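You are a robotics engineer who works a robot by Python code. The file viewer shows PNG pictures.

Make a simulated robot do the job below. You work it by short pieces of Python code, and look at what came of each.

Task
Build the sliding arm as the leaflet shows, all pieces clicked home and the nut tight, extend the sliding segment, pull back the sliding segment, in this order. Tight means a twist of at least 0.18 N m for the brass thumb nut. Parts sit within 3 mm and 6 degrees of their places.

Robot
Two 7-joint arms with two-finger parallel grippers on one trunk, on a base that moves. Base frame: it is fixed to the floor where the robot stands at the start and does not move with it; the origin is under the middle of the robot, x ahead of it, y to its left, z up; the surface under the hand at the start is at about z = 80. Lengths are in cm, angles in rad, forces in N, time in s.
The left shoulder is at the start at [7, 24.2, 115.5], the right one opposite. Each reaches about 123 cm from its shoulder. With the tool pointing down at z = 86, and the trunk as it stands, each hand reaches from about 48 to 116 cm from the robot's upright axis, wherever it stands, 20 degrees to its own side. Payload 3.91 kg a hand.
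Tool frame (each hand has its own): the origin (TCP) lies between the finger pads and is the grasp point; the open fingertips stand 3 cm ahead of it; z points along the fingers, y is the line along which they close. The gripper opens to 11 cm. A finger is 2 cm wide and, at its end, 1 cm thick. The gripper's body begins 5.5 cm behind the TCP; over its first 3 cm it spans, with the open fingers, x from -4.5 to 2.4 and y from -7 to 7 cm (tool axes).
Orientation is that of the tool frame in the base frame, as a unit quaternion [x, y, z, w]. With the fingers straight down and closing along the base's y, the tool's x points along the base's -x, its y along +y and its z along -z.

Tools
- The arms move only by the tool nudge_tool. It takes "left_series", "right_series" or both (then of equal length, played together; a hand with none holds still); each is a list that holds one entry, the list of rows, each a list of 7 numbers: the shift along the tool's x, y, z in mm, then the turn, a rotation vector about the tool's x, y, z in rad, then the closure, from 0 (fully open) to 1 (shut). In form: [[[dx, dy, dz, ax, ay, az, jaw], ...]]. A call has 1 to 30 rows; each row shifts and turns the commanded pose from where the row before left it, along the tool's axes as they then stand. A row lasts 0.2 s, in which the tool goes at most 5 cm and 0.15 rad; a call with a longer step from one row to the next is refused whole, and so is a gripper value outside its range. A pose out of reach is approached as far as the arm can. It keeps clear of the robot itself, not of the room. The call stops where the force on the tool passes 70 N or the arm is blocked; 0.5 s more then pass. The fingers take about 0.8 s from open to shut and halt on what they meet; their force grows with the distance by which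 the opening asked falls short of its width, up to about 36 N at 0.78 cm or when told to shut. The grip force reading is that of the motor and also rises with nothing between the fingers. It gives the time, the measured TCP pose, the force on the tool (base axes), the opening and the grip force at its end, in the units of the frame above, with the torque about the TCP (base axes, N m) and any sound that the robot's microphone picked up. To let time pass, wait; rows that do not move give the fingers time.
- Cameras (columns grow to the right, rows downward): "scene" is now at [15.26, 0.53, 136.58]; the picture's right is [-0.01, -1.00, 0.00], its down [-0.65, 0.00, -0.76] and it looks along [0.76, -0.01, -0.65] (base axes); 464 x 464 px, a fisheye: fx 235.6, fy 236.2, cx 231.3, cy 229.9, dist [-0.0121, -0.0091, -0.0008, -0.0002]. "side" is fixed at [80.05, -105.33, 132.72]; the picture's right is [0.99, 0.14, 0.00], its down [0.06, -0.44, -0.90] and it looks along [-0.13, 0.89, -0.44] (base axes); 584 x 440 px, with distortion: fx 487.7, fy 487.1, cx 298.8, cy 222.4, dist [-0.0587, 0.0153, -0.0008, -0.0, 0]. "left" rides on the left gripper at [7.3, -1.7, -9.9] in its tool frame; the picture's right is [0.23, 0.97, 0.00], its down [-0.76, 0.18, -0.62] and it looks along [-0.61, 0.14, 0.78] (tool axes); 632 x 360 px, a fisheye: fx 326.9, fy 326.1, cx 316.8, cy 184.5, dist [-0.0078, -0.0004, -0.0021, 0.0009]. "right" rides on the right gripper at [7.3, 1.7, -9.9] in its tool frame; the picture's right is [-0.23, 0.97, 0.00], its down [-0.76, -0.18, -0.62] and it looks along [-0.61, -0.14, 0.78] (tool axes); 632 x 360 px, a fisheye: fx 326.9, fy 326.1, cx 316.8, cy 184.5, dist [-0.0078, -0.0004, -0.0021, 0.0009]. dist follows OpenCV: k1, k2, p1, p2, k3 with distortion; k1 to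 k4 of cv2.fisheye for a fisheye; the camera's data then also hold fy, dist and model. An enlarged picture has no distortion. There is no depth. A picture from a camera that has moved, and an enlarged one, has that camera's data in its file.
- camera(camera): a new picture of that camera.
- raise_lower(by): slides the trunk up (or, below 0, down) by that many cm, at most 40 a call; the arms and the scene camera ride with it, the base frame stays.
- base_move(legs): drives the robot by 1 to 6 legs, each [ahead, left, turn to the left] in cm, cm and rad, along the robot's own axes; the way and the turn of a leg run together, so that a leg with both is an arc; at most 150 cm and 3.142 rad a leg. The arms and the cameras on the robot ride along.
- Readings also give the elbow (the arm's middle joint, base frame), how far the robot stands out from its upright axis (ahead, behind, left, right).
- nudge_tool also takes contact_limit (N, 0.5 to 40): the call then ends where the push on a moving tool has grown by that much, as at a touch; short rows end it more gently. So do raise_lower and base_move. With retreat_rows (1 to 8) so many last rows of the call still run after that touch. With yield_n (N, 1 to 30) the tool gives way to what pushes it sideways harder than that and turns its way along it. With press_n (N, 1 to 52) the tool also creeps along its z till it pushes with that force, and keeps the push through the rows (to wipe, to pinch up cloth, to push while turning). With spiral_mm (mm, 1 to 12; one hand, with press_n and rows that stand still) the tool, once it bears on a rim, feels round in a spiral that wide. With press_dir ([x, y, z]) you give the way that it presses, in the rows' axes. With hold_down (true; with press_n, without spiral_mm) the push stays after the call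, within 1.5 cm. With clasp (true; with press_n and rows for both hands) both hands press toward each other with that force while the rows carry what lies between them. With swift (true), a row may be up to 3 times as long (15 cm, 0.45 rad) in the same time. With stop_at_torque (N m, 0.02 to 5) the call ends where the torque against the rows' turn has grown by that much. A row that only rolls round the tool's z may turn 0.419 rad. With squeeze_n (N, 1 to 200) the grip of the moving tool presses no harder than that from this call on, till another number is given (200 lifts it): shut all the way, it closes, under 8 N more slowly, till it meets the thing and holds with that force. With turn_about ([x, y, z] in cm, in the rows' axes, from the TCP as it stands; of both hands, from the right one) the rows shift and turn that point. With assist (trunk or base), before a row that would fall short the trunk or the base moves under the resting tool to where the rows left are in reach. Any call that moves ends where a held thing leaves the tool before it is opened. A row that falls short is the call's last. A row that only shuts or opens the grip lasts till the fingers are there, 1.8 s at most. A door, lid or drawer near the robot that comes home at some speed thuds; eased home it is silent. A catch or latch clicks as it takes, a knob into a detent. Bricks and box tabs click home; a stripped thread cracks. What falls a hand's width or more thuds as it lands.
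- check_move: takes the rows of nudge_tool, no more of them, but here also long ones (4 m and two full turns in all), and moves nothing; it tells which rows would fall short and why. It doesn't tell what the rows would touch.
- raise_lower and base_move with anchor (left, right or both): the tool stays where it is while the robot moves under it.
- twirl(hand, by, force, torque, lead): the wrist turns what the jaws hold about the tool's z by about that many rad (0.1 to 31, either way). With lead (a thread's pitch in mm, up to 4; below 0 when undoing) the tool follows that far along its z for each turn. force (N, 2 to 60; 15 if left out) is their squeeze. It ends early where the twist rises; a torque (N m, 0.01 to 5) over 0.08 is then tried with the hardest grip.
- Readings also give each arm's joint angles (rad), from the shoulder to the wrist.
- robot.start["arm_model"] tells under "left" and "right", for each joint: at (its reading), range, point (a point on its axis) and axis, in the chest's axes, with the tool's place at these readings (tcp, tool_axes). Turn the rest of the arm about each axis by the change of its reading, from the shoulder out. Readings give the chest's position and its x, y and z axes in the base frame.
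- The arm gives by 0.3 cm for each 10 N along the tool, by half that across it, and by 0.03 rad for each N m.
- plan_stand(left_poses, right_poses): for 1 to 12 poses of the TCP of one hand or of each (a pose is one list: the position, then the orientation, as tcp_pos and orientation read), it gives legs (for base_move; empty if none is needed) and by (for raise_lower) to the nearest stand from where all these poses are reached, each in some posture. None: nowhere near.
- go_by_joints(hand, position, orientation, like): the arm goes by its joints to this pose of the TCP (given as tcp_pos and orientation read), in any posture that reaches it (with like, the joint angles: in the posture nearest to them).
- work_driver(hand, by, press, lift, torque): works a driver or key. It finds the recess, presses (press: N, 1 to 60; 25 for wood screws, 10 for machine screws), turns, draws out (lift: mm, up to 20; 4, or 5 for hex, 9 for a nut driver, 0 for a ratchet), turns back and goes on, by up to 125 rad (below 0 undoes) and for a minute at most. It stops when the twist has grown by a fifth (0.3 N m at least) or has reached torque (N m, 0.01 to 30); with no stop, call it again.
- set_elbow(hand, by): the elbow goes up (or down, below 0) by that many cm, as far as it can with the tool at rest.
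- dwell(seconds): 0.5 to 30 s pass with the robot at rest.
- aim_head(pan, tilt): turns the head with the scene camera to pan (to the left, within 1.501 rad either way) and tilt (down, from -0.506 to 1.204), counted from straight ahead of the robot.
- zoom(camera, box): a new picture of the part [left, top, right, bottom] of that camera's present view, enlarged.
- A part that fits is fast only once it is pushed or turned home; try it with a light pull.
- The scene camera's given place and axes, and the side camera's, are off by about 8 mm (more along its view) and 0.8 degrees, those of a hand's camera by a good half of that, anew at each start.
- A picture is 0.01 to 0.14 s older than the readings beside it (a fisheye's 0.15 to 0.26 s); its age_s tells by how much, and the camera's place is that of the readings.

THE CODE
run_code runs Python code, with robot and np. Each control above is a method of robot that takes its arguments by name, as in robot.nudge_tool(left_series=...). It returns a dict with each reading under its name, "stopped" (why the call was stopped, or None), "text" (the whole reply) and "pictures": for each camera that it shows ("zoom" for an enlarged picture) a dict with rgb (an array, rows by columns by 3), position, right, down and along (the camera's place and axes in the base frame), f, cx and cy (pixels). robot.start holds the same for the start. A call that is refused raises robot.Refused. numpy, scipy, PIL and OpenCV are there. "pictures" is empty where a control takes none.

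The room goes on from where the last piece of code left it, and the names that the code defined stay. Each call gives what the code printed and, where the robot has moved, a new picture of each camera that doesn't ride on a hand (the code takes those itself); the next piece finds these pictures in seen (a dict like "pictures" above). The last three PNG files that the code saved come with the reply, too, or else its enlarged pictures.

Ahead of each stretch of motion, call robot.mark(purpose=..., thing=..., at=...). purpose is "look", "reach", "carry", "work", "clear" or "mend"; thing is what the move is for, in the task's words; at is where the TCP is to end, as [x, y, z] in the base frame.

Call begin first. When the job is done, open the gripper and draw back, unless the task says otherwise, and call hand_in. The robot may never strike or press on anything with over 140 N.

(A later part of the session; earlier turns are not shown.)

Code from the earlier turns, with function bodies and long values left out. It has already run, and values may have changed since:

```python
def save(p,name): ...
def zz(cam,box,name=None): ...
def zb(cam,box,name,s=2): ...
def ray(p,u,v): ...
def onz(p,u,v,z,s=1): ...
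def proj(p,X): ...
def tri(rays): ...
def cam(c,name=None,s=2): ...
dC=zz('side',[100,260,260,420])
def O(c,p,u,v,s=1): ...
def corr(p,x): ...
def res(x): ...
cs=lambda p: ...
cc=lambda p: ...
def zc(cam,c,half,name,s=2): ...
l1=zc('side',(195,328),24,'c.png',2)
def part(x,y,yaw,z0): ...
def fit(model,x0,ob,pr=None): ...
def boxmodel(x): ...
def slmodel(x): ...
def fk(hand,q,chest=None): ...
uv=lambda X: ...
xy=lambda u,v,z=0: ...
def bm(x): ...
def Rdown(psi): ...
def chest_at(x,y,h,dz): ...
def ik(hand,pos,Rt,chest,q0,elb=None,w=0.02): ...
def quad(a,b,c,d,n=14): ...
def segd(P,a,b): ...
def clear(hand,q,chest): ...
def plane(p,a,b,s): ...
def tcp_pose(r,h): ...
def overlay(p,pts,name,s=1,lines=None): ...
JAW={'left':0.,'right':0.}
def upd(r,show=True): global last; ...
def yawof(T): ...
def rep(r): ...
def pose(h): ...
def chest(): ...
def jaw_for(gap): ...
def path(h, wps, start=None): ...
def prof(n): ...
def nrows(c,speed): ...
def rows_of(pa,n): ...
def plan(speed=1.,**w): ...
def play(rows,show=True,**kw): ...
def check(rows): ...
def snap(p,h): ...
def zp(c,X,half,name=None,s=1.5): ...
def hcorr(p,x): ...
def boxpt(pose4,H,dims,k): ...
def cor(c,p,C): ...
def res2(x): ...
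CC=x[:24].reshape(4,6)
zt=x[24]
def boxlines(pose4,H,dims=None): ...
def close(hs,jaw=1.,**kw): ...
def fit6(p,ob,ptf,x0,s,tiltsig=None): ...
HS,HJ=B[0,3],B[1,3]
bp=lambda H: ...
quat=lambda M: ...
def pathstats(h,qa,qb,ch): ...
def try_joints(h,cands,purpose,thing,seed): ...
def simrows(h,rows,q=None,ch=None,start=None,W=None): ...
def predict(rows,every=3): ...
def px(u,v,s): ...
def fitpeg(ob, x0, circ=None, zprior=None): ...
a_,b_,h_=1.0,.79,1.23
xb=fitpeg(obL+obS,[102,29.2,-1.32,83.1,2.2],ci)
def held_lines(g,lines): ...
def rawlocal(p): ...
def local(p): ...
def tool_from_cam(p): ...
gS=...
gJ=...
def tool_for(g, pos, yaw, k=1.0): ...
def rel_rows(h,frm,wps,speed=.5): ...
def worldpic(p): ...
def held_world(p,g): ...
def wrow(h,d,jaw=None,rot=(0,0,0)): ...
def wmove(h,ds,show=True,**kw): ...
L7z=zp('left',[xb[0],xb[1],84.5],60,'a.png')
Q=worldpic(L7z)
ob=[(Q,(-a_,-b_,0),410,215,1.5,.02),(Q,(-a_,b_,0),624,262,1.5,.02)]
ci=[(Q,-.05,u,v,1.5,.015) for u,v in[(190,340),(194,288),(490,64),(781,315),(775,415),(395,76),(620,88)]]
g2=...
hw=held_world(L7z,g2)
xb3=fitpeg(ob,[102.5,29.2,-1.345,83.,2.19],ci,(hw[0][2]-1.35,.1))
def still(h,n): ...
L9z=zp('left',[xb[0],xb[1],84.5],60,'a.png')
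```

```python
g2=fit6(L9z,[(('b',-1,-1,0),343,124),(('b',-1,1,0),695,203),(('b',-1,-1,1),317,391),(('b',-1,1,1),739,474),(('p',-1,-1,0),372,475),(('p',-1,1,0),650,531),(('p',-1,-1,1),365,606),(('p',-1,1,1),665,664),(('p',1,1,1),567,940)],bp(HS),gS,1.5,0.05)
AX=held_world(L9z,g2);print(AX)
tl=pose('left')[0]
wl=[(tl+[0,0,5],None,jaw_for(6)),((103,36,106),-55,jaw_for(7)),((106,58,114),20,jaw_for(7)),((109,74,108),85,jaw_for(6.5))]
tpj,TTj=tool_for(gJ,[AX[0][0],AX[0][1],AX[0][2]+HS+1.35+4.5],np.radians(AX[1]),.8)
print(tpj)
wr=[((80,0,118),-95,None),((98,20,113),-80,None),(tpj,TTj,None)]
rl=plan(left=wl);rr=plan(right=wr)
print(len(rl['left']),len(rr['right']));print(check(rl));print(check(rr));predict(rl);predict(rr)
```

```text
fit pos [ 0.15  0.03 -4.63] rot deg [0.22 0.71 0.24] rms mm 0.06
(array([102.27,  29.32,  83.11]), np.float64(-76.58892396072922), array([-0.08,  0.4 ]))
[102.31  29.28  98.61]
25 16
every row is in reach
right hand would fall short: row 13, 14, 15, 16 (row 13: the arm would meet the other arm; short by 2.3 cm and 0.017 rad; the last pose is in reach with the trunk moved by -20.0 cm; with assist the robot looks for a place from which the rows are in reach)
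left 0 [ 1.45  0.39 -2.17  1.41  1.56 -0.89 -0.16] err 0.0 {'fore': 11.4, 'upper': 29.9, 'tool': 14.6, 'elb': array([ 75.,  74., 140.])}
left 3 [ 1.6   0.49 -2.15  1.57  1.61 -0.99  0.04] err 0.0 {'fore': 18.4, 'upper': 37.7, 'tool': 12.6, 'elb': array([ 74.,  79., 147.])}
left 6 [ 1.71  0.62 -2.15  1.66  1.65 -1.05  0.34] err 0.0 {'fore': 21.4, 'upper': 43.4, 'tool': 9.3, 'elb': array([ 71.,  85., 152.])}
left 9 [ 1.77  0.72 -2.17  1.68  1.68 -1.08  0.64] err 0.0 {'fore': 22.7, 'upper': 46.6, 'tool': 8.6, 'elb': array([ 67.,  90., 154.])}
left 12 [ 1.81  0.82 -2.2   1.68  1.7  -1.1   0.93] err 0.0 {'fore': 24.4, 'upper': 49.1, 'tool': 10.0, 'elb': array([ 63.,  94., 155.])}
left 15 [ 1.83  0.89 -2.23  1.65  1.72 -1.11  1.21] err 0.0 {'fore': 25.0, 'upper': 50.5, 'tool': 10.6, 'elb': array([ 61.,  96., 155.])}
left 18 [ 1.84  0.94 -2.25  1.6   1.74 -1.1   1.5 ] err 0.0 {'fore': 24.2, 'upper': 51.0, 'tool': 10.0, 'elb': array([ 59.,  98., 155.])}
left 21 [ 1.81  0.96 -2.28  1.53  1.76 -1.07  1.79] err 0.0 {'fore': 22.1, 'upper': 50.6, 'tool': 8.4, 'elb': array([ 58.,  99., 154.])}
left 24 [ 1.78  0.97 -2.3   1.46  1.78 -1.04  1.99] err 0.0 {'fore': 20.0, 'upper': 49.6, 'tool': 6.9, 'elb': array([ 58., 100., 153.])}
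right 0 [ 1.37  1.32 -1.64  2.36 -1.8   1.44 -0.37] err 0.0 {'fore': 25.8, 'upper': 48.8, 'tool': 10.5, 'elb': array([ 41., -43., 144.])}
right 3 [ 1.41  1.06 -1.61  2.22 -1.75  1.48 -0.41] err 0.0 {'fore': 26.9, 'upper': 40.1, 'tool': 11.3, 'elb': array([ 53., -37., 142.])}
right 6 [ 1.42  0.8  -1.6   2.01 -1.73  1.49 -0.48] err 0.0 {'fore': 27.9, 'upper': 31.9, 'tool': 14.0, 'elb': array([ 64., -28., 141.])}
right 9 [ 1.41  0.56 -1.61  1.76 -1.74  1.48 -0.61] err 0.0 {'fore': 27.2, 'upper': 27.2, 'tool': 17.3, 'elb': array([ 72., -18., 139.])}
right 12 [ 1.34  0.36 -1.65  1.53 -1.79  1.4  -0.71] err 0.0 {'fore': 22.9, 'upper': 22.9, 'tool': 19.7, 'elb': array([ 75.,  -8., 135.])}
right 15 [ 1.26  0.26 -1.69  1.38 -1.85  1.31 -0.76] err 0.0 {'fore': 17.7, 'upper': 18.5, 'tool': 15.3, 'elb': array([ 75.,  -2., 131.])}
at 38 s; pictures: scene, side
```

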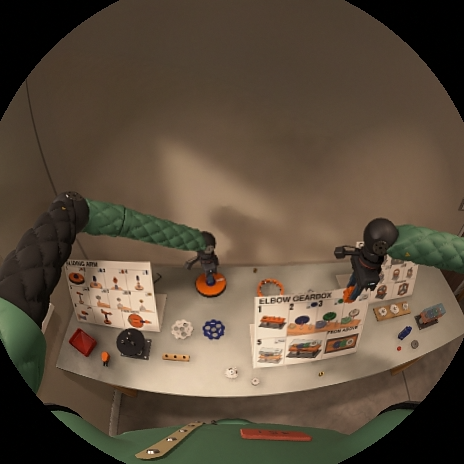

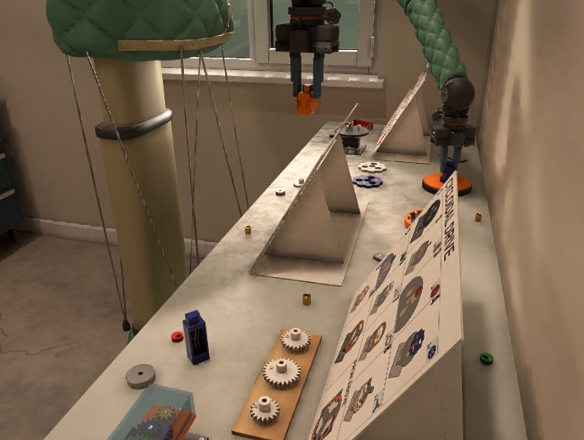

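```python
def release(h,gap,dz=0.):
    r=robot.nudge_tool(**{h+'_series':[[wrow(h,(0,0,dz),jaw_for(gap))]]});JAW[h]=jaw_for(gap);upd(r,False);return r
wl=[(tl+[0,0,6],None,jaw_for(6)),((103,36,104),-45,jaw_for(6.5)),((105.5,52,106),35,None),((107,62,102),92,None)]
robot.mark(purpose='clear',thing='short blue post',at=[107,62,102])
release('left',5.,-.2)
rl=plan(left=wl);print(check(rl));predict(rl,8)
r=play(rl)
rr=plan(right=wr);print(check(rr))
robot.mark(purpose='carry',thing='orange joint',at=[float(v) for v in tpj])
r=play(rr)
R5z=zp('right',[AX[0][0],AX[0][1],89],60,'a.png');L10=snap(cam('left','b.png'),'left')
```

```text
every row is in reach
left 0 [ 1.45  0.39 -2.16  1.41  1.56 -0.89 -0.16] err 0.0 {'fore': 11.5, 'upper': 29.9, 'tool': 14.8, 'elb': array([ 75.,  74., 140.])}
left 8 [ 1.67  0.62 -2.17  1.63  1.64 -1.02  0.66] err 0.0 {'fore': 18.4, 'upper': 41.9, 'tool': 7.2, 'elb': array([ 70.,  85., 151.])}
left 16 [ 1.72  0.77 -2.22  1.62  1.67 -1.01  1.56] err 0.0 {'fore': 17.7, 'upper': 45.1, 'tool': 4.9, 'elb': array([ 65.,  92., 152.])}
left 24 [ 1.69  0.84 -2.28  1.53  1.7  -0.95  2.35] err 0.0 {'fore': 14.4, 'upper': 44.8, 'tool': 3.6, 'elb': array([ 63.,  95., 150.])}
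t 43.9 stopped: None
  left [106.81  62.11 101.71] yaw 92.1 lean [-0.24 -0.25] gap 6.45 grip 0.1 F [0.7, 0.1, -0.6] T [0.0, 0.02, 0.01] 
     q [ 1.59  0.89 -2.12  1.54  1.61 -1.03  2.37] elb uv [ 61.  97. 146.]
  right [ 67.05 -10.73 116.09] yaw -105.7 lean [-0.14 -0.39] gap 3.1 grip 34.9 F [0.6, -0.5, -0.6] T [0.03, -0.02, -0.01] 
     q [ 1.35  1.35 -1.63  2.37 -1.81  1.42 -0.38] elb uv [ 39. -43. 144.]
  * left joints allow a turn about the tool's z of [5.236, -0.698]
every row is in reach
t 48.0 stopped: None
  left [106.97  62.27 101.52] yaw 92.1 lean [-0.32 -0.33] gap 6.45 grip 0.1 F [-0.9, -0.1, 0.3] T [0.0, 0.01, 0.02] 
     q [ 1.6   0.89 -2.12  1.55  1.6  -1.03  2.38] elb uv [ 60.  98. 147.]
  right [102.45  29.31  98.68] yaw -76.3 lean [1.26 1.05] gap 3.1 grip 34.3 F [0.3, 0.2, -0.6] T [0.02, 0.04, 0.01] 
     q [ 1.26  0.28 -1.68  1.41 -1.86  1.3  -0.75] elb uv [ 74.  -2. 131.]
  * right joints allow a turn about the tool's z of [4.189, -2.269]
at 48 s; pictures: scene, side, a.png, b.png
```

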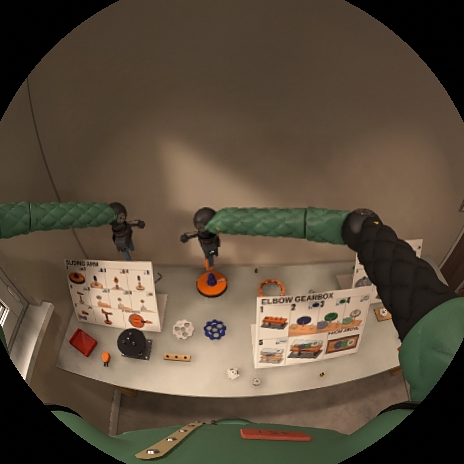

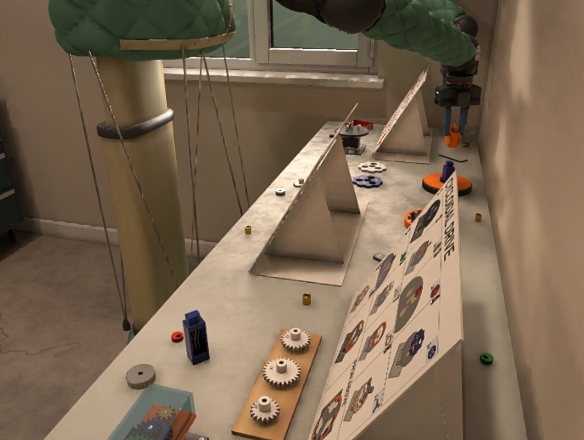

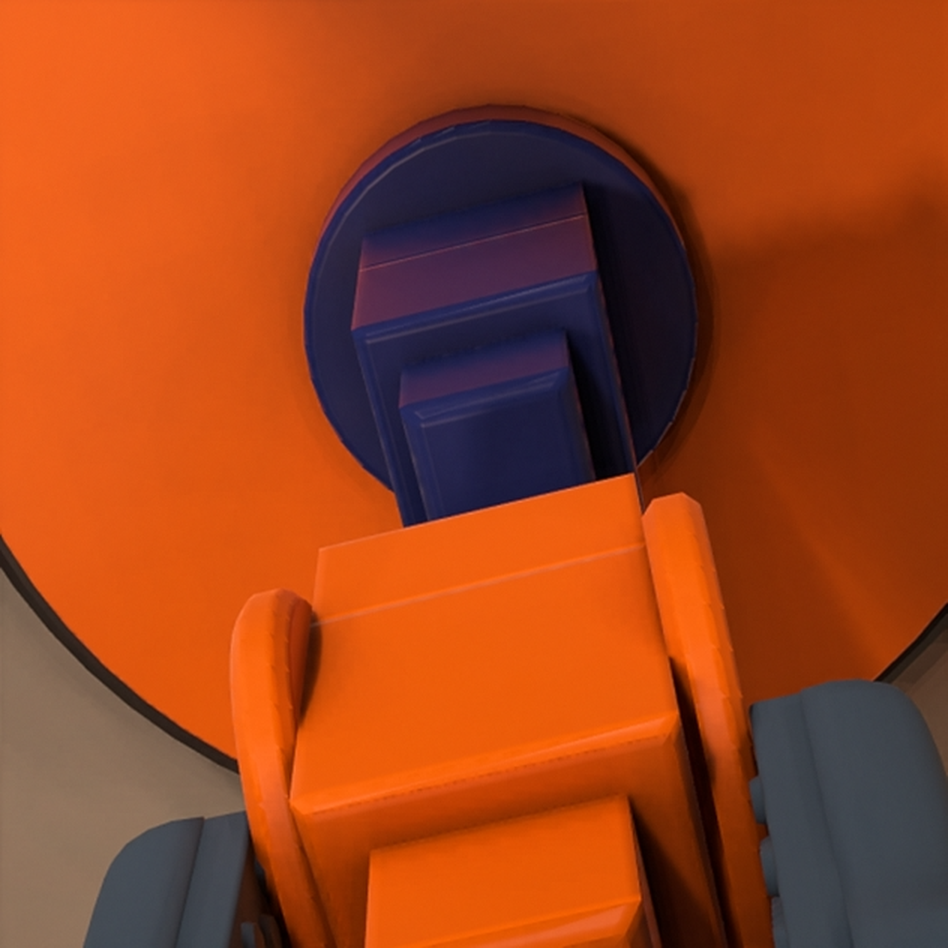

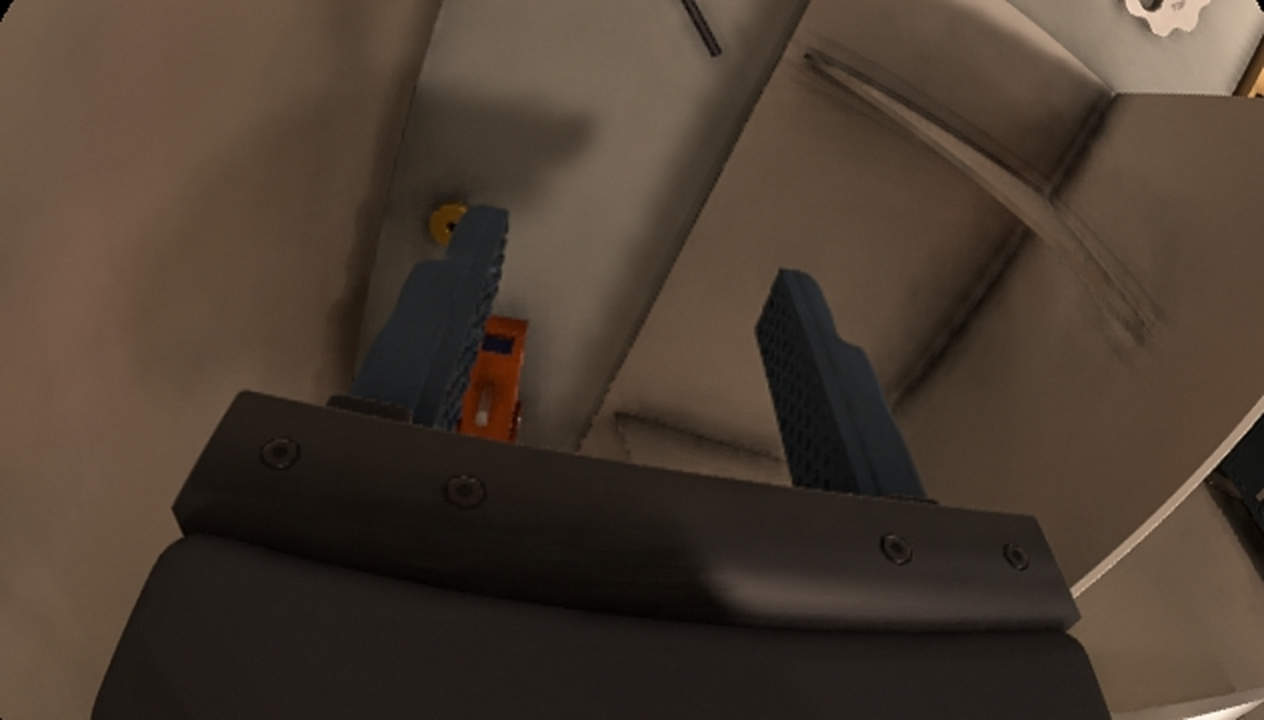

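```python
def fitbox(p,ob,H,x0,s,zprior=None,extra=None):
    Q=worldpic(p)
    return fitpeg([(Q,tuple(bp(H)(k)),u,v,s,.015) for k,u,v in ob]+(extra or []),x0,None,zprior)
gJ2=fit6(R5z,[(('b',-1,-1,0),319,548),(('b',-1,1,0),633,474),(('b',-1,-1,1),290,800),(('b',-1,1,1),679,713),(('p',-1,-1,0),370,852),(('p',-1,1,0),627,796),(('p',-1,1,1),641,897)],bp(HJ),gJ,1.5,0.1)
xp=fitbox(R5z,[(('b',-1,-1,0),363,238),(('b',-1,1,0),581,183),(('b',-1,-1,1),351,329),(('b',-1,1,1),597,270),(('p',-1,-1,0),402,372),(('p',-1,1,0),563,333),(('p',-1,-1,1),399,407),(('p',-1,1,1),571,366)],HS,[102.3,29.3,-1.34,83],1.5,(83.05,.15))
print(held_world(R5z,gJ))
```

```text
fit pos [ 0.02 -0.19 -6.1 ] rot deg [-1.81 -0.87 -0.26] rms mm 0.03
fit [102.33  29.14  83.11] yaw -76.65 [] rms 1.33
(array([102.32,  29.36,  92.5 ]), np.float64(-76.46682736374818), array([0.2 , 0.29]))
at 48 s; pictures: none, as the robot has not moved
```

```python
tp,TT=tool_for(gJ,[xp[0],xp[1],xp[3]+HS+1.35+.6],xp[2],1.)
robot.mark(purpose='carry',thing='orange joint',at=[float(v) for v in tp])
r=play(rel_rows('right',tool_from_cam(R5z),[(tp,TT,None)],.4))
R6z=zp('right',[xp[0],xp[1],87.5],50,'a.png');print(tool_from_cam(R6z)[0],tp)
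```

```text
t 49.1 stopped: None
  left [106.96  62.23 101.54] yaw 92.1 lean [-0.24 -0.25] gap 6.45 grip 0.1 F [0.8, 0.2, -0.5] T [0.01, -0.02, -0.01] 
     q [ 1.6   0.89 -2.12  1.55  1.6  -1.03  2.38] elb uv [ 60.  98. 147.]
  right [102.13  28.93  94.78] yaw -76.3 lean [1.71 1.43] gap 3.1 grip 34.2 F [0.5, 0.4, -0.5] T [-0.01, 0.01, 0.02] 
     q [ 1.23  0.27 -1.7   1.37 -1.89  1.25 -0.77] elb uv [ 74.  -2. 129.]
  * right joints allow a turn about the tool's z of [4.189, -2.094]
[102.4   28.77  94.84] [102.33  29.07  94.7 ]
at 49 s; pictures: scene, side, a.png
```

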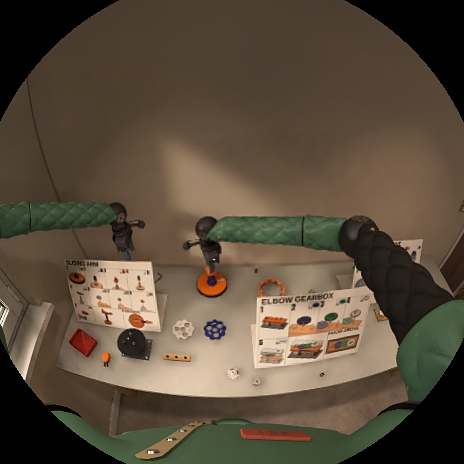

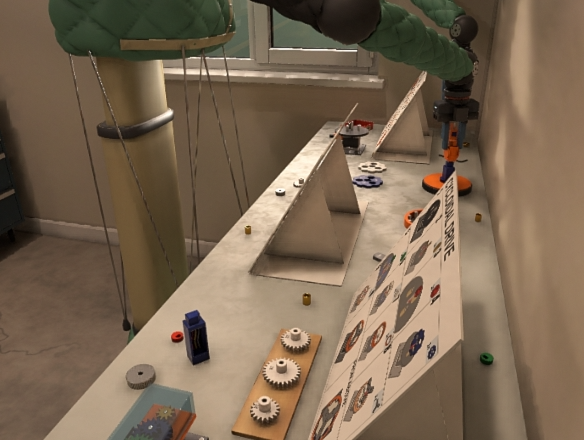

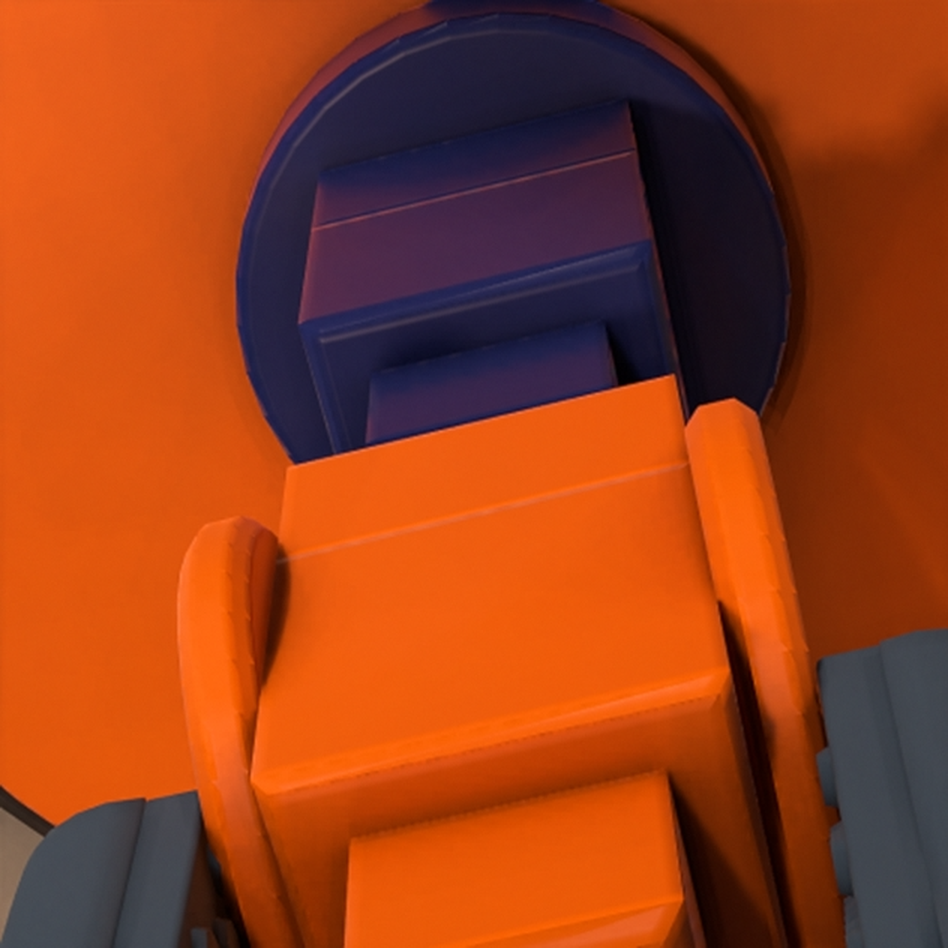

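```python
gJ2=fit6(R6z,[(('b',-1,-1,0),288,466),(('b',-1,1,0),674,375),(('b',-1,-1,1),251,779),(('b',-1,1,1),729,671),(('p',-1,-1,0),351,840),(('p',-1,1,0),666,771),(('p',-1,1,1),685,898)],bp(HJ),gJ,1.5,0.1)
xp=fitbox(R6z,[(('b',-1,-1,0),321,171),(('b',-1,1,0),627,99),(('b',-1,-1,1),298,323),(('b',-1,1,1),653,238),(('p',-1,-1,0),371,376),(('p',-1,1,0),603,320)],HS,[102.3,29.3,-1.34,83],1.5,(83.1,.2))
hw=held_world(R6z,gJ2);print(hw);d=xp[:2]-hw[0][:2];print('off',d,'gap',hw[0][2]-xp[3]-HS-1.35)
```

```text
fit pos [ 0.03 -0.19 -6.12] rot deg [-1.76 -0.74 -0.17] rms mm 0.03
fit [102.4   28.98  83.14] yaw -76.99 [] rms 0.9
(array([102.41,  28.85,  88.72]), np.float64(-76.38578798678537), array([-0.2 , -0.22]))
off [-0.01  0.13] gap 0.679381227736704
at 49 s; pictures: none, as the robot has not moved
```

```python
def downdir(h): return [float(v) for v in pose(h)[1].T@np.array([0,0,-1.])]
robot.mark(purpose='work',thing='orange joint',at=[102.3,29.1,92.8])
wmove('right',[((d[0],d[1],-.3),None,(0,0,np.radians(-.4))),(0,0,-.2)],False)
r=play(still('right',5),press_n=20,spiral_mm=3,press_dir=downdir('right'))
R7z=zp('right',[xp[0],xp[1],88],55,'a.png')
```

```text
t 53.0 stopped: stopped in row 5 (right hand): it sank and bears again, or is held from two sides; the commanded pose is now the measured one
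  left [106.89  62.3  101.6 ] yaw 92.1 lean [-0.24 -0.25] gap 6.45 grip 0.0 F [0.6, 0.5, 0.0] T [0.01, 0.0, 0.02] 
     q [ 1.59  0.89 -2.12  1.55  1.6  -1.04  2.37] elb uv [ 61.  98. 147.]
  right [102.28  29.08  92.89] yaw -76.9 lean [1.03 0.93] gap 3.1 grip 34.1 F [-4.3, -0.6, 4.3] T [0.01, 0.03, 0.03] 
     q [ 1.21  0.26 -1.71  1.33 -1.89  1.24 -0.77] elb uv [ 73.  -1. 128.]
  * left_mean force [-0.05, -0.04, 0.02]
  * right_mean force [-1.48, -1.16, 5.88]
  * right joints allow a turn about the tool's z of [4.189, -2.094]
  * the right tool went since the first touch [0.0, -0.03, -0.09]
  * heard snap
  * stopped in row 5 (right hand) it sank and bears again, or is held from two sides; the commanded pose is now the measured one
at 53 s; pictures: scene, side, a.png
```

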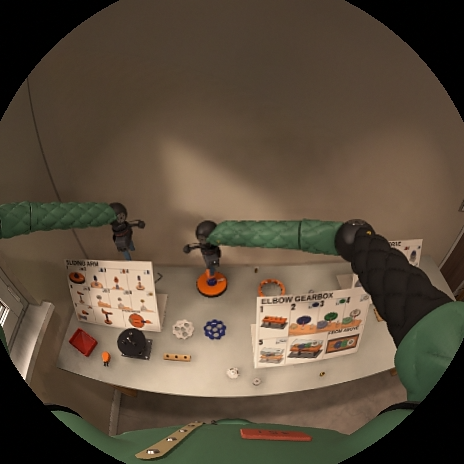

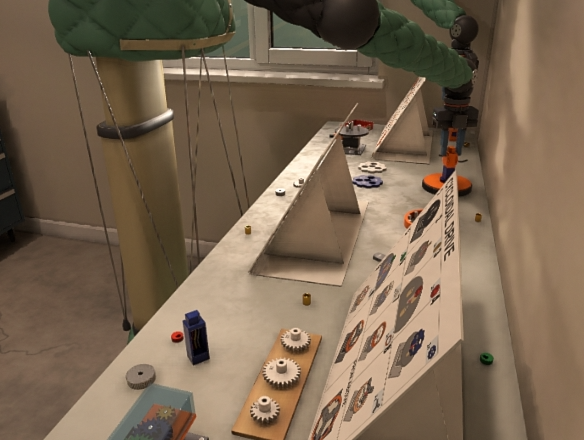

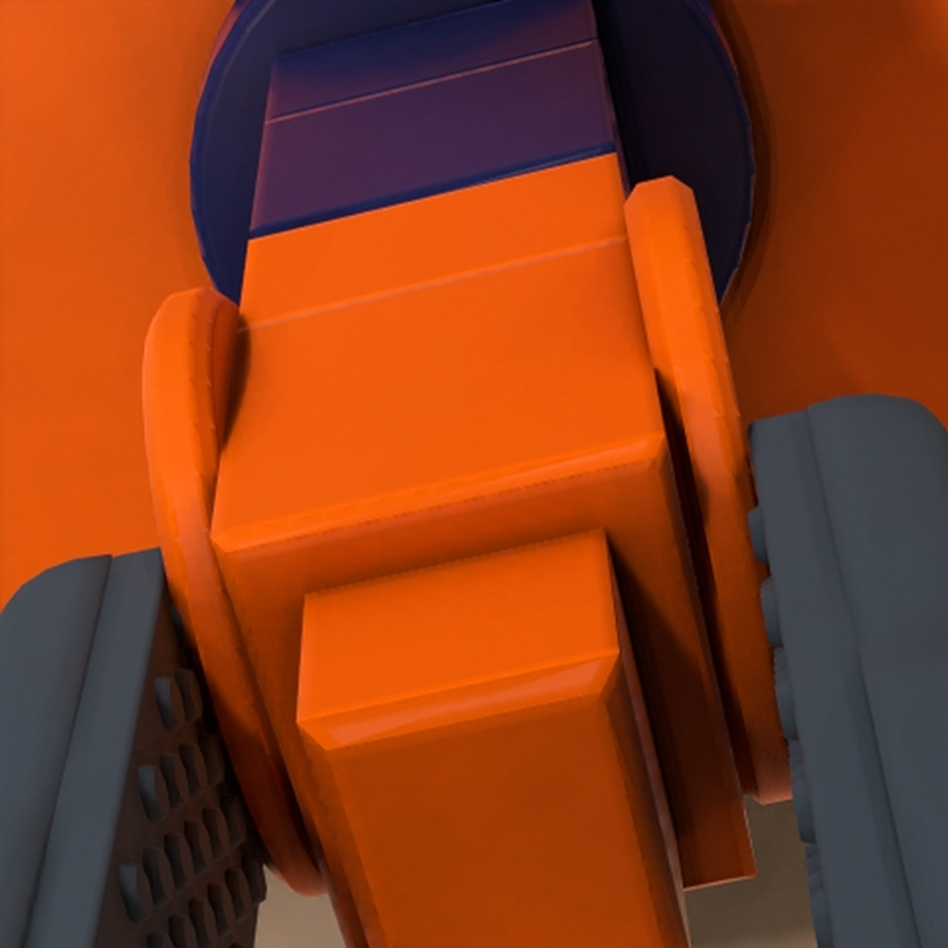

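```python
robot.mark(purpose='work',thing='orange joint (light pull)',at=[102.3,29.1,93.1])
r=wmove('right',[(0,0,.15),(0,0,.13),(0,0,0),(0,0,0),(0,0,0)])
Lq=cor('side',l1,CC);Dq=cor('side',dC,CC)
xl=fit(boxmodel,[56,-49,0.8,3,2.4,8,1.8,1.4,1.2],[(Dq,('b',-1,-1,0),661,576,2),(Dq,('b',1,-1,0),752,540,2),(Dq,('b',-1,1,0),629,527,2),(Lq,('b',-1,1,1),353,306,2),(Lq,('b',-1,-1,1),457,455,2),(Lq,('b',1,-1,1),780,337,2),(Lq,('p',-1,-1,0),486,411,2),(Lq,('p',-1,1,0),414,313,2),(Lq,('p',-1,-1,.88),473,288,2),(Lq,('p',-1,1,.88),399,190,2)])
print(xl,np.degrees(xl[2]))
tr=pose('right')[0];psl=np.degrees(xl[2])-180
wr=[(tr+[0,0,6],None,jaw_for(6)),((95,22,113),-88,None),((71,-6,114),-108,None),((58,-38,104),-130,None),((xl[0],xl[1],95),psl,None)]
rr=plan(right=wr);print(len(rr['right']),check(rr));predict(rr)
```

```text
t 54.0 stopped: None
  left [106.86  62.25 101.61] yaw 92.1 lean [-0.24 -0.25] gap 6.45 grip 0.1 F [0.9, 0.1, 0.6] T [0.01, 0.01, -0.01] 
     q [ 1.6   0.89 -2.12  1.55  1.6  -1.04  2.38] elb uv [ 61.  98. 147.]
  right [102.29  29.08  92.89] yaw -76.9 lean [1.03 0.93] gap 3.1 grip 34.8 F [-2.1, 1.2, -4.0] T [0.0, 0.05, -0.01] 
     q [ 1.21  0.26 -1.71  1.33 -1.89  1.24 -0.77] elb uv [ 74.  -1. 128.]
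  * left_mean force [0.03, 0.18, 0.28]
  * right_mean force [-3.57, 0.59, -4.72]
  * right joints allow a turn about the tool's z of [4.189, -2.094]
rms cm 0.013
[ 55.01 -49.68   0.72   2.78   2.41   7.06   1.95   1.58   1.41] 41.29175386825035
27 every row is in reach
right 2 [ 1.29  0.3  -1.66  1.45 -1.83  1.35 -0.69] err 0.0 {'fore': 20.2, 'upper': 20.6, 'tool': 15.8, 'elb': array([ 75.,  -4., 133.])}
right 5 [ 1.38  0.46 -1.61  1.72 -1.76  1.47 -0.48] err 0.0 {'fore': 26.0, 'upper': 25.7, 'tool': 17.5, 'elb': array([ 74., -12., 138.])}
right 8 [ 1.37  0.7  -1.62  2.   -1.78  1.48 -0.3 ] err 0.0 {'fore': 24.7, 'upper': 27.7, 'tool': 10.6, 'elb': array([ 67., -23., 139.])}
right 11 [ 1.36  0.96 -1.63  2.21 -1.81  1.46 -0.22] err 0.0 {'fore': 23.2, 'upper': 34.9, 'tool': 7.6, 'elb': array([ 58., -33., 140.])}
right 14 [ 1.34  1.25 -1.64  2.33 -1.83  1.41 -0.26] err 0.0 {'fore': 23.3, 'upper': 46.0, 'tool': 7.8, 'elb': array([ 44., -41., 143.])}
right 17 [ 1.29  1.51 -1.67  2.31 -1.85  1.3  -0.38] err 0.0 {'fore': 22.0, 'upper': 54.9, 'tool': 7.5, 'elb': array([ 31., -45., 145.])}
right 20 [ 1.24  1.67 -1.73  2.18 -1.84  1.16 -0.51] err 0.0 {'fore': 20.0, 'upper': 58.1, 'tool': 8.0, 'elb': array([ 23., -45., 148.])}
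right 23 [ 1.2   1.72 -1.8   1.98 -1.78  1.   -0.62] err 0.0 {'fore': 22.6, 'upper': 58.1, 'tool': 15.1, 'elb': array([ 20., -45., 148.])}
right 26 [ 1.16  1.67 -1.87  1.79 -1.71  0.86 -0.68] err 0.0 {'fore': 26.1, 'upper': 58.1, 'tool': 20.4, 'elb': array([ 22., -45., 147.])}
at 54 s; pictures: scene, side
```

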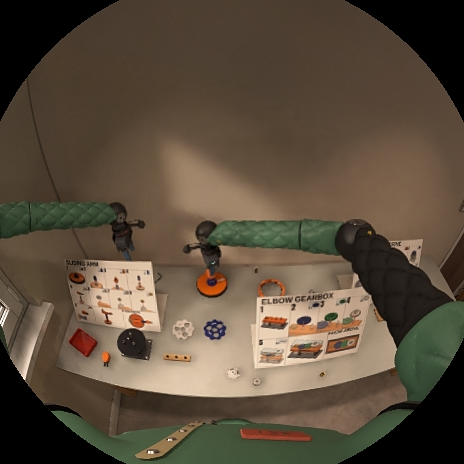

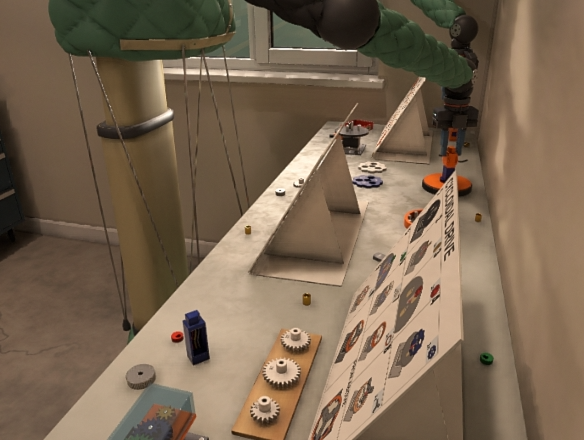

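```python
robot.mark(purpose='clear',thing='orange joint',at=[float(v) for v in tr+[0,0,6]])
release('right',5.5,-.15)
robot.mark(purpose='reach',thing='long blue post',at=[float(xl[0]),float(xl[1]),95.])
r=play(plan(right=wr))
R8z=zp('right',[xl[0],xl[1],85],60,'a.png');R8=snap(cam('right','b.png'),'right')
```

```text
t 61.4 stopped: None
  left [106.82  62.14 101.8 ] yaw 92.1 lean [-0.16 -0.17] gap 6.45 grip 0.0 F [0.6, 0.2, 0.1] T [0.04, -0.02, 0.03] 
     q [ 1.59  0.89 -2.12  1.53  1.61 -1.03  2.36] elb uv [ 61.  97. 146.]
  right [ 54.79 -49.57  95.05] yaw -138.8 lean [ 0.4  -0.09] gap 5.96 grip 0.1 F [0.1, -0.5, -1.9] T [-0.01, 0.0, 0.02] 
     q [ 1.06  1.67 -1.78  1.8  -1.71  0.84 -0.67] elb uv [ 22. -45. 148.]
  * right joints allow a turn about the tool's z of [3.665, -2.269]
at 61 s; pictures: scene, side, a.png, b.png
```

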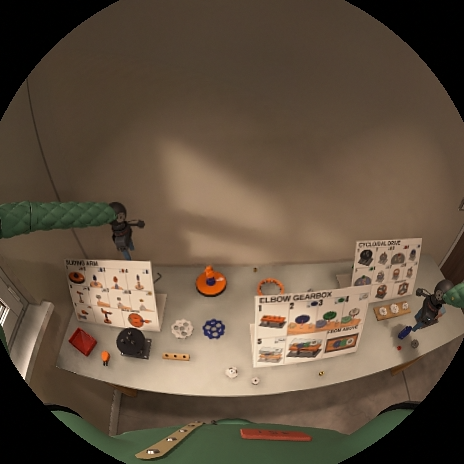

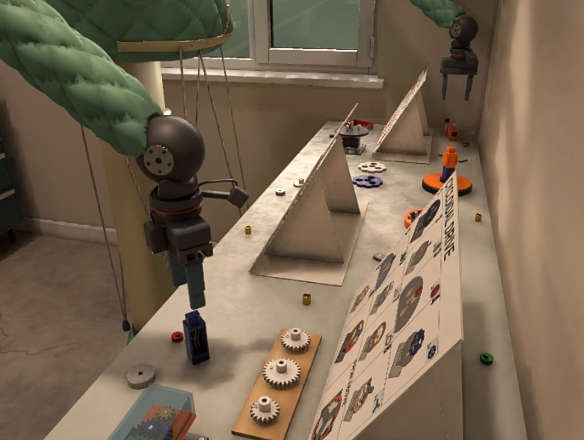

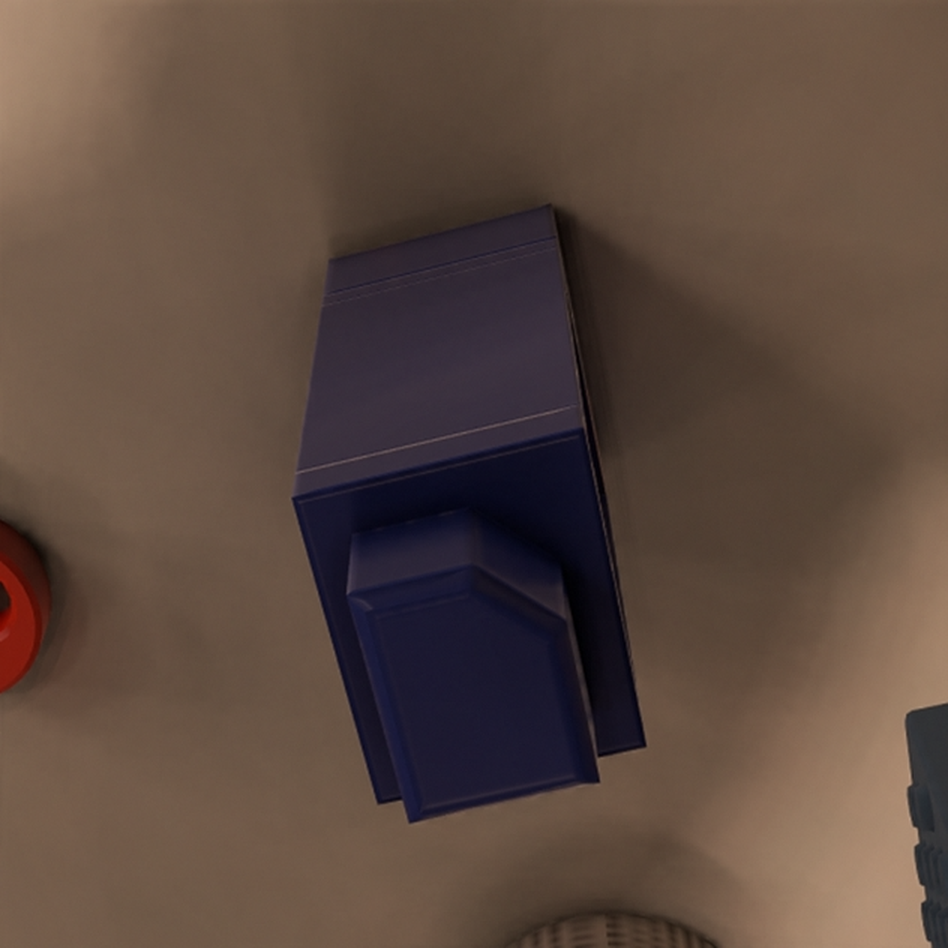

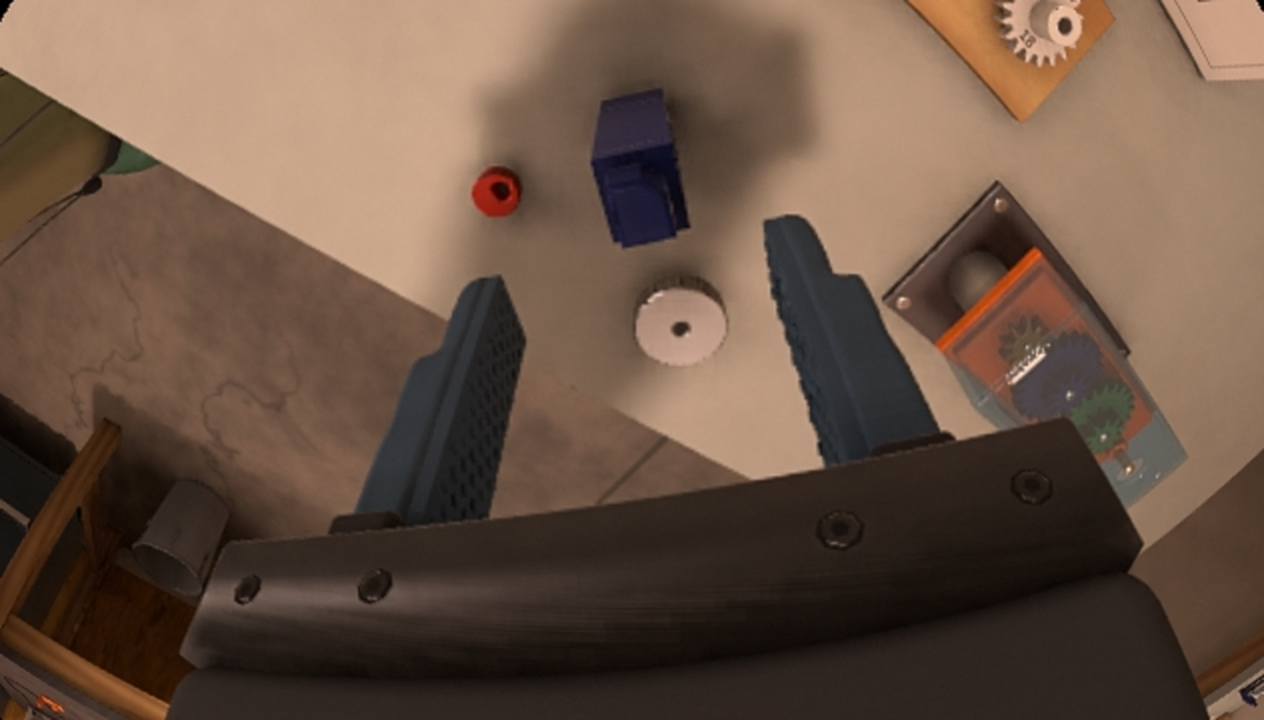

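```python
obl=[(('b',-1,-1,0),331,260),(('b',-1,1,0),552,204),(('b',-1,-1,1),291,498),(('b',-1,1,1),583,426),(('b',1,-1,1),377,804),(('b',1,1,1),646,746),(('p',-1,-1,0),353,534),(('p',-1,-1,1),347,594),(('p',1,-1,1),410,823),(('p',1,1,1),599,782)]
for H in(7.0,7.1,7.2,7.3): xq=fitbox(R8z,obl,H,[55,-49.7,-2.42,80.2],1.5,(80.22,.2))
HL=7.15;xq=fitbox(R8z,obl,HL,[55,-49.7,-2.42,80.2],1.5,(80.22,.2))
Q=worldpic(R8);WW=onz(Q,681,329,zt+1.3,2);print('wide',WW,np.linalg.norm(onz(Q,636,326,zt+1.3,2)-onz(Q,727,326,zt+1.3,2)))
tp=np.array([xq[0],xq[1],xq[3]+5.6])
robot.mark(purpose='reach',thing='long blue post',at=[float(v) for v in tp])
rows=rel_rows('right',tool_from_cam(R8z),[(tp+[0,0,5],np.degrees(xq[2]),None),(tp,None,jaw_for(4.5))],.55)
rows['right']+=[[0,0,0,0,0,0,jaw_for(4.5)],[0,0,0,0,0,0,1.]]
r=play(rows)
t,T=pose('right');R9z=zp('right',t+T@[0,0,1.5],85,'a.png')
```

```text
fit [ 54.85 -49.51  80.27] yaw -138.74 [] rms 0.77
fit [ 54.83 -49.52  80.12] yaw -138.73 [] rms 0.77
fit [ 54.81 -49.53  79.98] yaw -138.72 [] rms 0.9
fit [ 54.79 -49.54  79.83] yaw -138.71 [] rms 1.11
fit [ 54.82 -49.52  80.05] yaw -138.72 [] rms 0.82
wide [ 48.08 -55.18  81.52] 3.981060598299003
t 63.6 stopped: None
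  left [106.82  62.14 101.79] yaw 92.1 lean [-0.16 -0.17] gap 6.45 grip 0.1 F [-0.2, 0.1, -0.7] T [0.04, -0.02, -0.01] 
     q [ 1.59  0.89 -2.12  1.53  1.61 -1.03  2.36] elb uv [ 61.  97. 147.]
  right [ 55.16 -49.65  85.6 ] yaw -139.0 lean [-0.19  0.17] gap 2.29 grip 36.3 F [0.0, -0.2, 0.0] T [0.04, 0.01, 0.03] 
     q [ 1.    1.52 -1.88  1.65 -1.71  0.69 -0.65] elb uv [ 28. -45. 144.]
  * left_mean force [0.29, 0.04, 0.02]
  * right_mean force [-0.24, 0.12, 0.08]
  * right joints allow a turn about the tool's z of [3.665, -2.269]
at 64 s; pictures: scene, side, a.png
```

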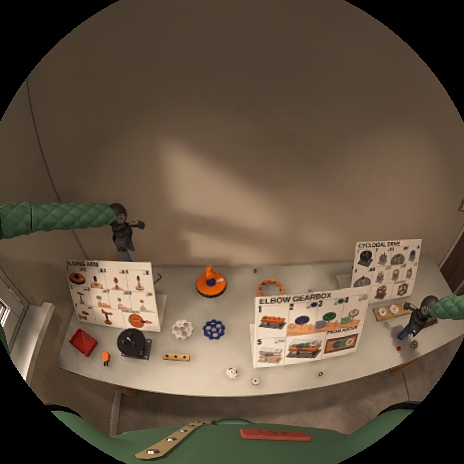

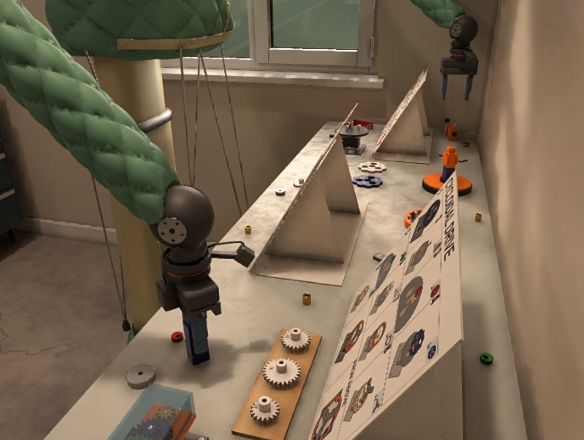

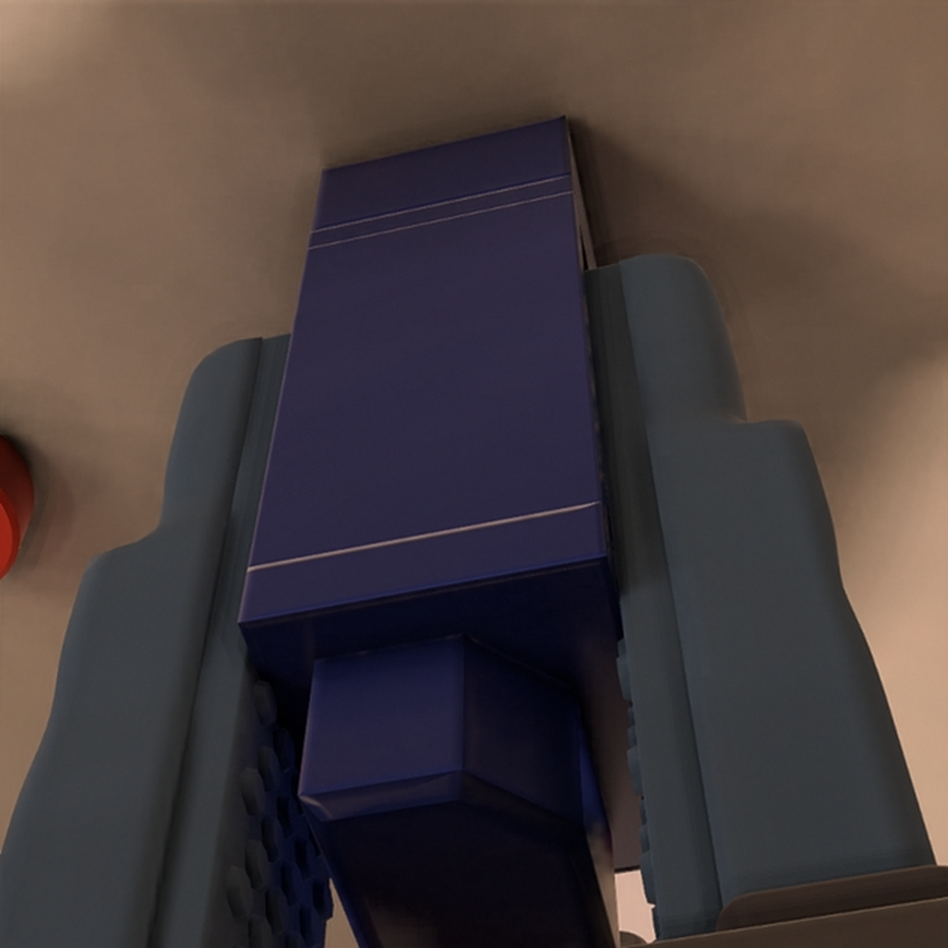

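```python
HL=7.05
gL=fit6(R9z,[(('b',-1,-1,0),324,170),(('b',-1,1,0),565,116),(('b',-1,-1,1),238,620),(('b',-1,1,1),607,552),(('p',-1,-1,0),316,660),(('p',-1,-1,1),299,793)],bp(HL),[0,0,-5.5,0,0,0],1.5,0.02)
ZJ=83.11+HS+HJ
tp,TT=tool_for(gL,[102.33,29.1,ZJ+1.35+4.5],np.radians(-76.8+180),.7)
tr=pose('right')[0]
wr=[(tr+[0,0,6],None,None),((58,-38,108),-160,None),((71,-6,118),-205,None),((93,20,116),-245,None),(tp,TT,None)]
rr=plan(right=wr,speed=.95);print(len(rr['right']),check(rr));predict(rr,5)
```

```text
fit pos [ 0.07  0.03 -5.46] rot deg [0.91 0.01 0.15] rms mm 0.08
30 every row is in reach
right 4 [ 1.12  1.71 -1.73  1.93 -1.75  0.99 -0.38] err 0.0 {'fore': 24.3, 'upper': 58.6, 'tool': 17.2, 'elb': array([ 20., -46., 149.])}
right 9 [ 1.22  1.66 -1.6   2.25 -1.8   1.26  0.4 ] err 0.0 {'fore': 23.6, 'upper': 58.6, 'tool': 9.9, 'elb': array([ 23., -46., 148.])}
right 14 [ 1.29  1.31 -1.53  2.34 -1.78  1.47  1.25] err 0.0 {'fore': 26.7, 'upper': 48.6, 'tool': 11.3, 'elb': array([ 41., -43., 143.])}
right 19 [ 1.31  0.86 -1.5   2.15 -1.78  1.56  1.91] err 0.0 {'fore': 26.5, 'upper': 30.9, 'tool': 11.3, 'elb': array([ 61., -30., 138.])}
right 24 [ 1.3   0.48 -1.49  1.75 -1.81  1.57  2.3 ] err 0.0 {'fore': 24.3, 'upper': 22.8, 'tool': 17.4, 'elb': array([ 72., -14., 135.])}
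right 29 [ 1.2   0.27 -1.54  1.39 -1.92  1.44  2.36] err 0.0 {'fore': 17.1, 'upper': 16.4, 'tool': 15.4, 'elb': array([ 74.,  -3., 129.])}
at 64 s; pictures: scene, side
```

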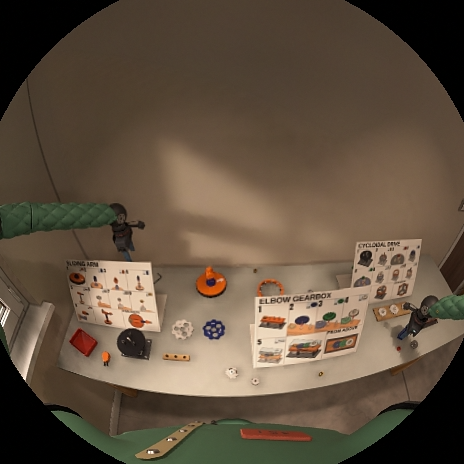

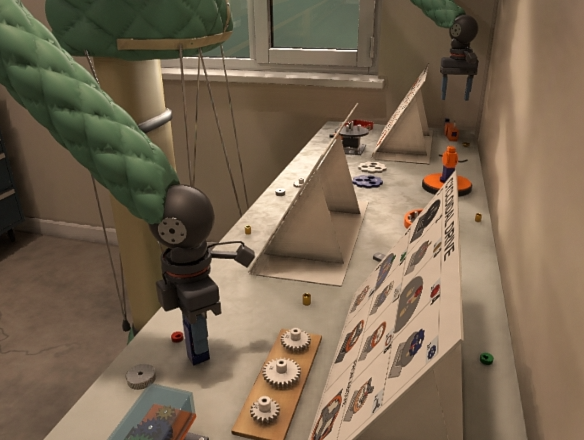

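```python
robot.mark(purpose='carry',thing='long blue post',at=[float(v) for v in tp])
r=play(rr)
R10z=zp('right',[102.3,29.1,94],62,'a.png');t,T=pose('right');R10y=zp('right',t+T@[0,0,1.5],85,'b.png')
```

```text
t 70.6 stopped: None
  left [106.75  62.31 101.58] yaw 92.1 lean [-0.32 -0.33] gap 6.45 grip 0.1 F [0.6, -0.4, -0.8] T [0.01, -0.01, -0.01] 
     q [ 1.59  0.89 -2.12  1.55  1.6  -1.03  2.38] elb uv [ 61.  98. 147.]
  right [101.53  29.55 102.  ] yaw 103.3 lean [0.73 0.  ] gap 2.29 grip 35.7 F [-0.6, -0.2, -0.3] T [0.01, -0.02, 0.01] 
     q [ 1.23  0.29 -1.58  1.45 -1.9   1.41  2.4 ] elb uv [ 74.  -3. 131.]
  * right joints allow a turn about the tool's z of [0.698, -5.411]
at 71 s; pictures: scene, side, a.png, b.png
```

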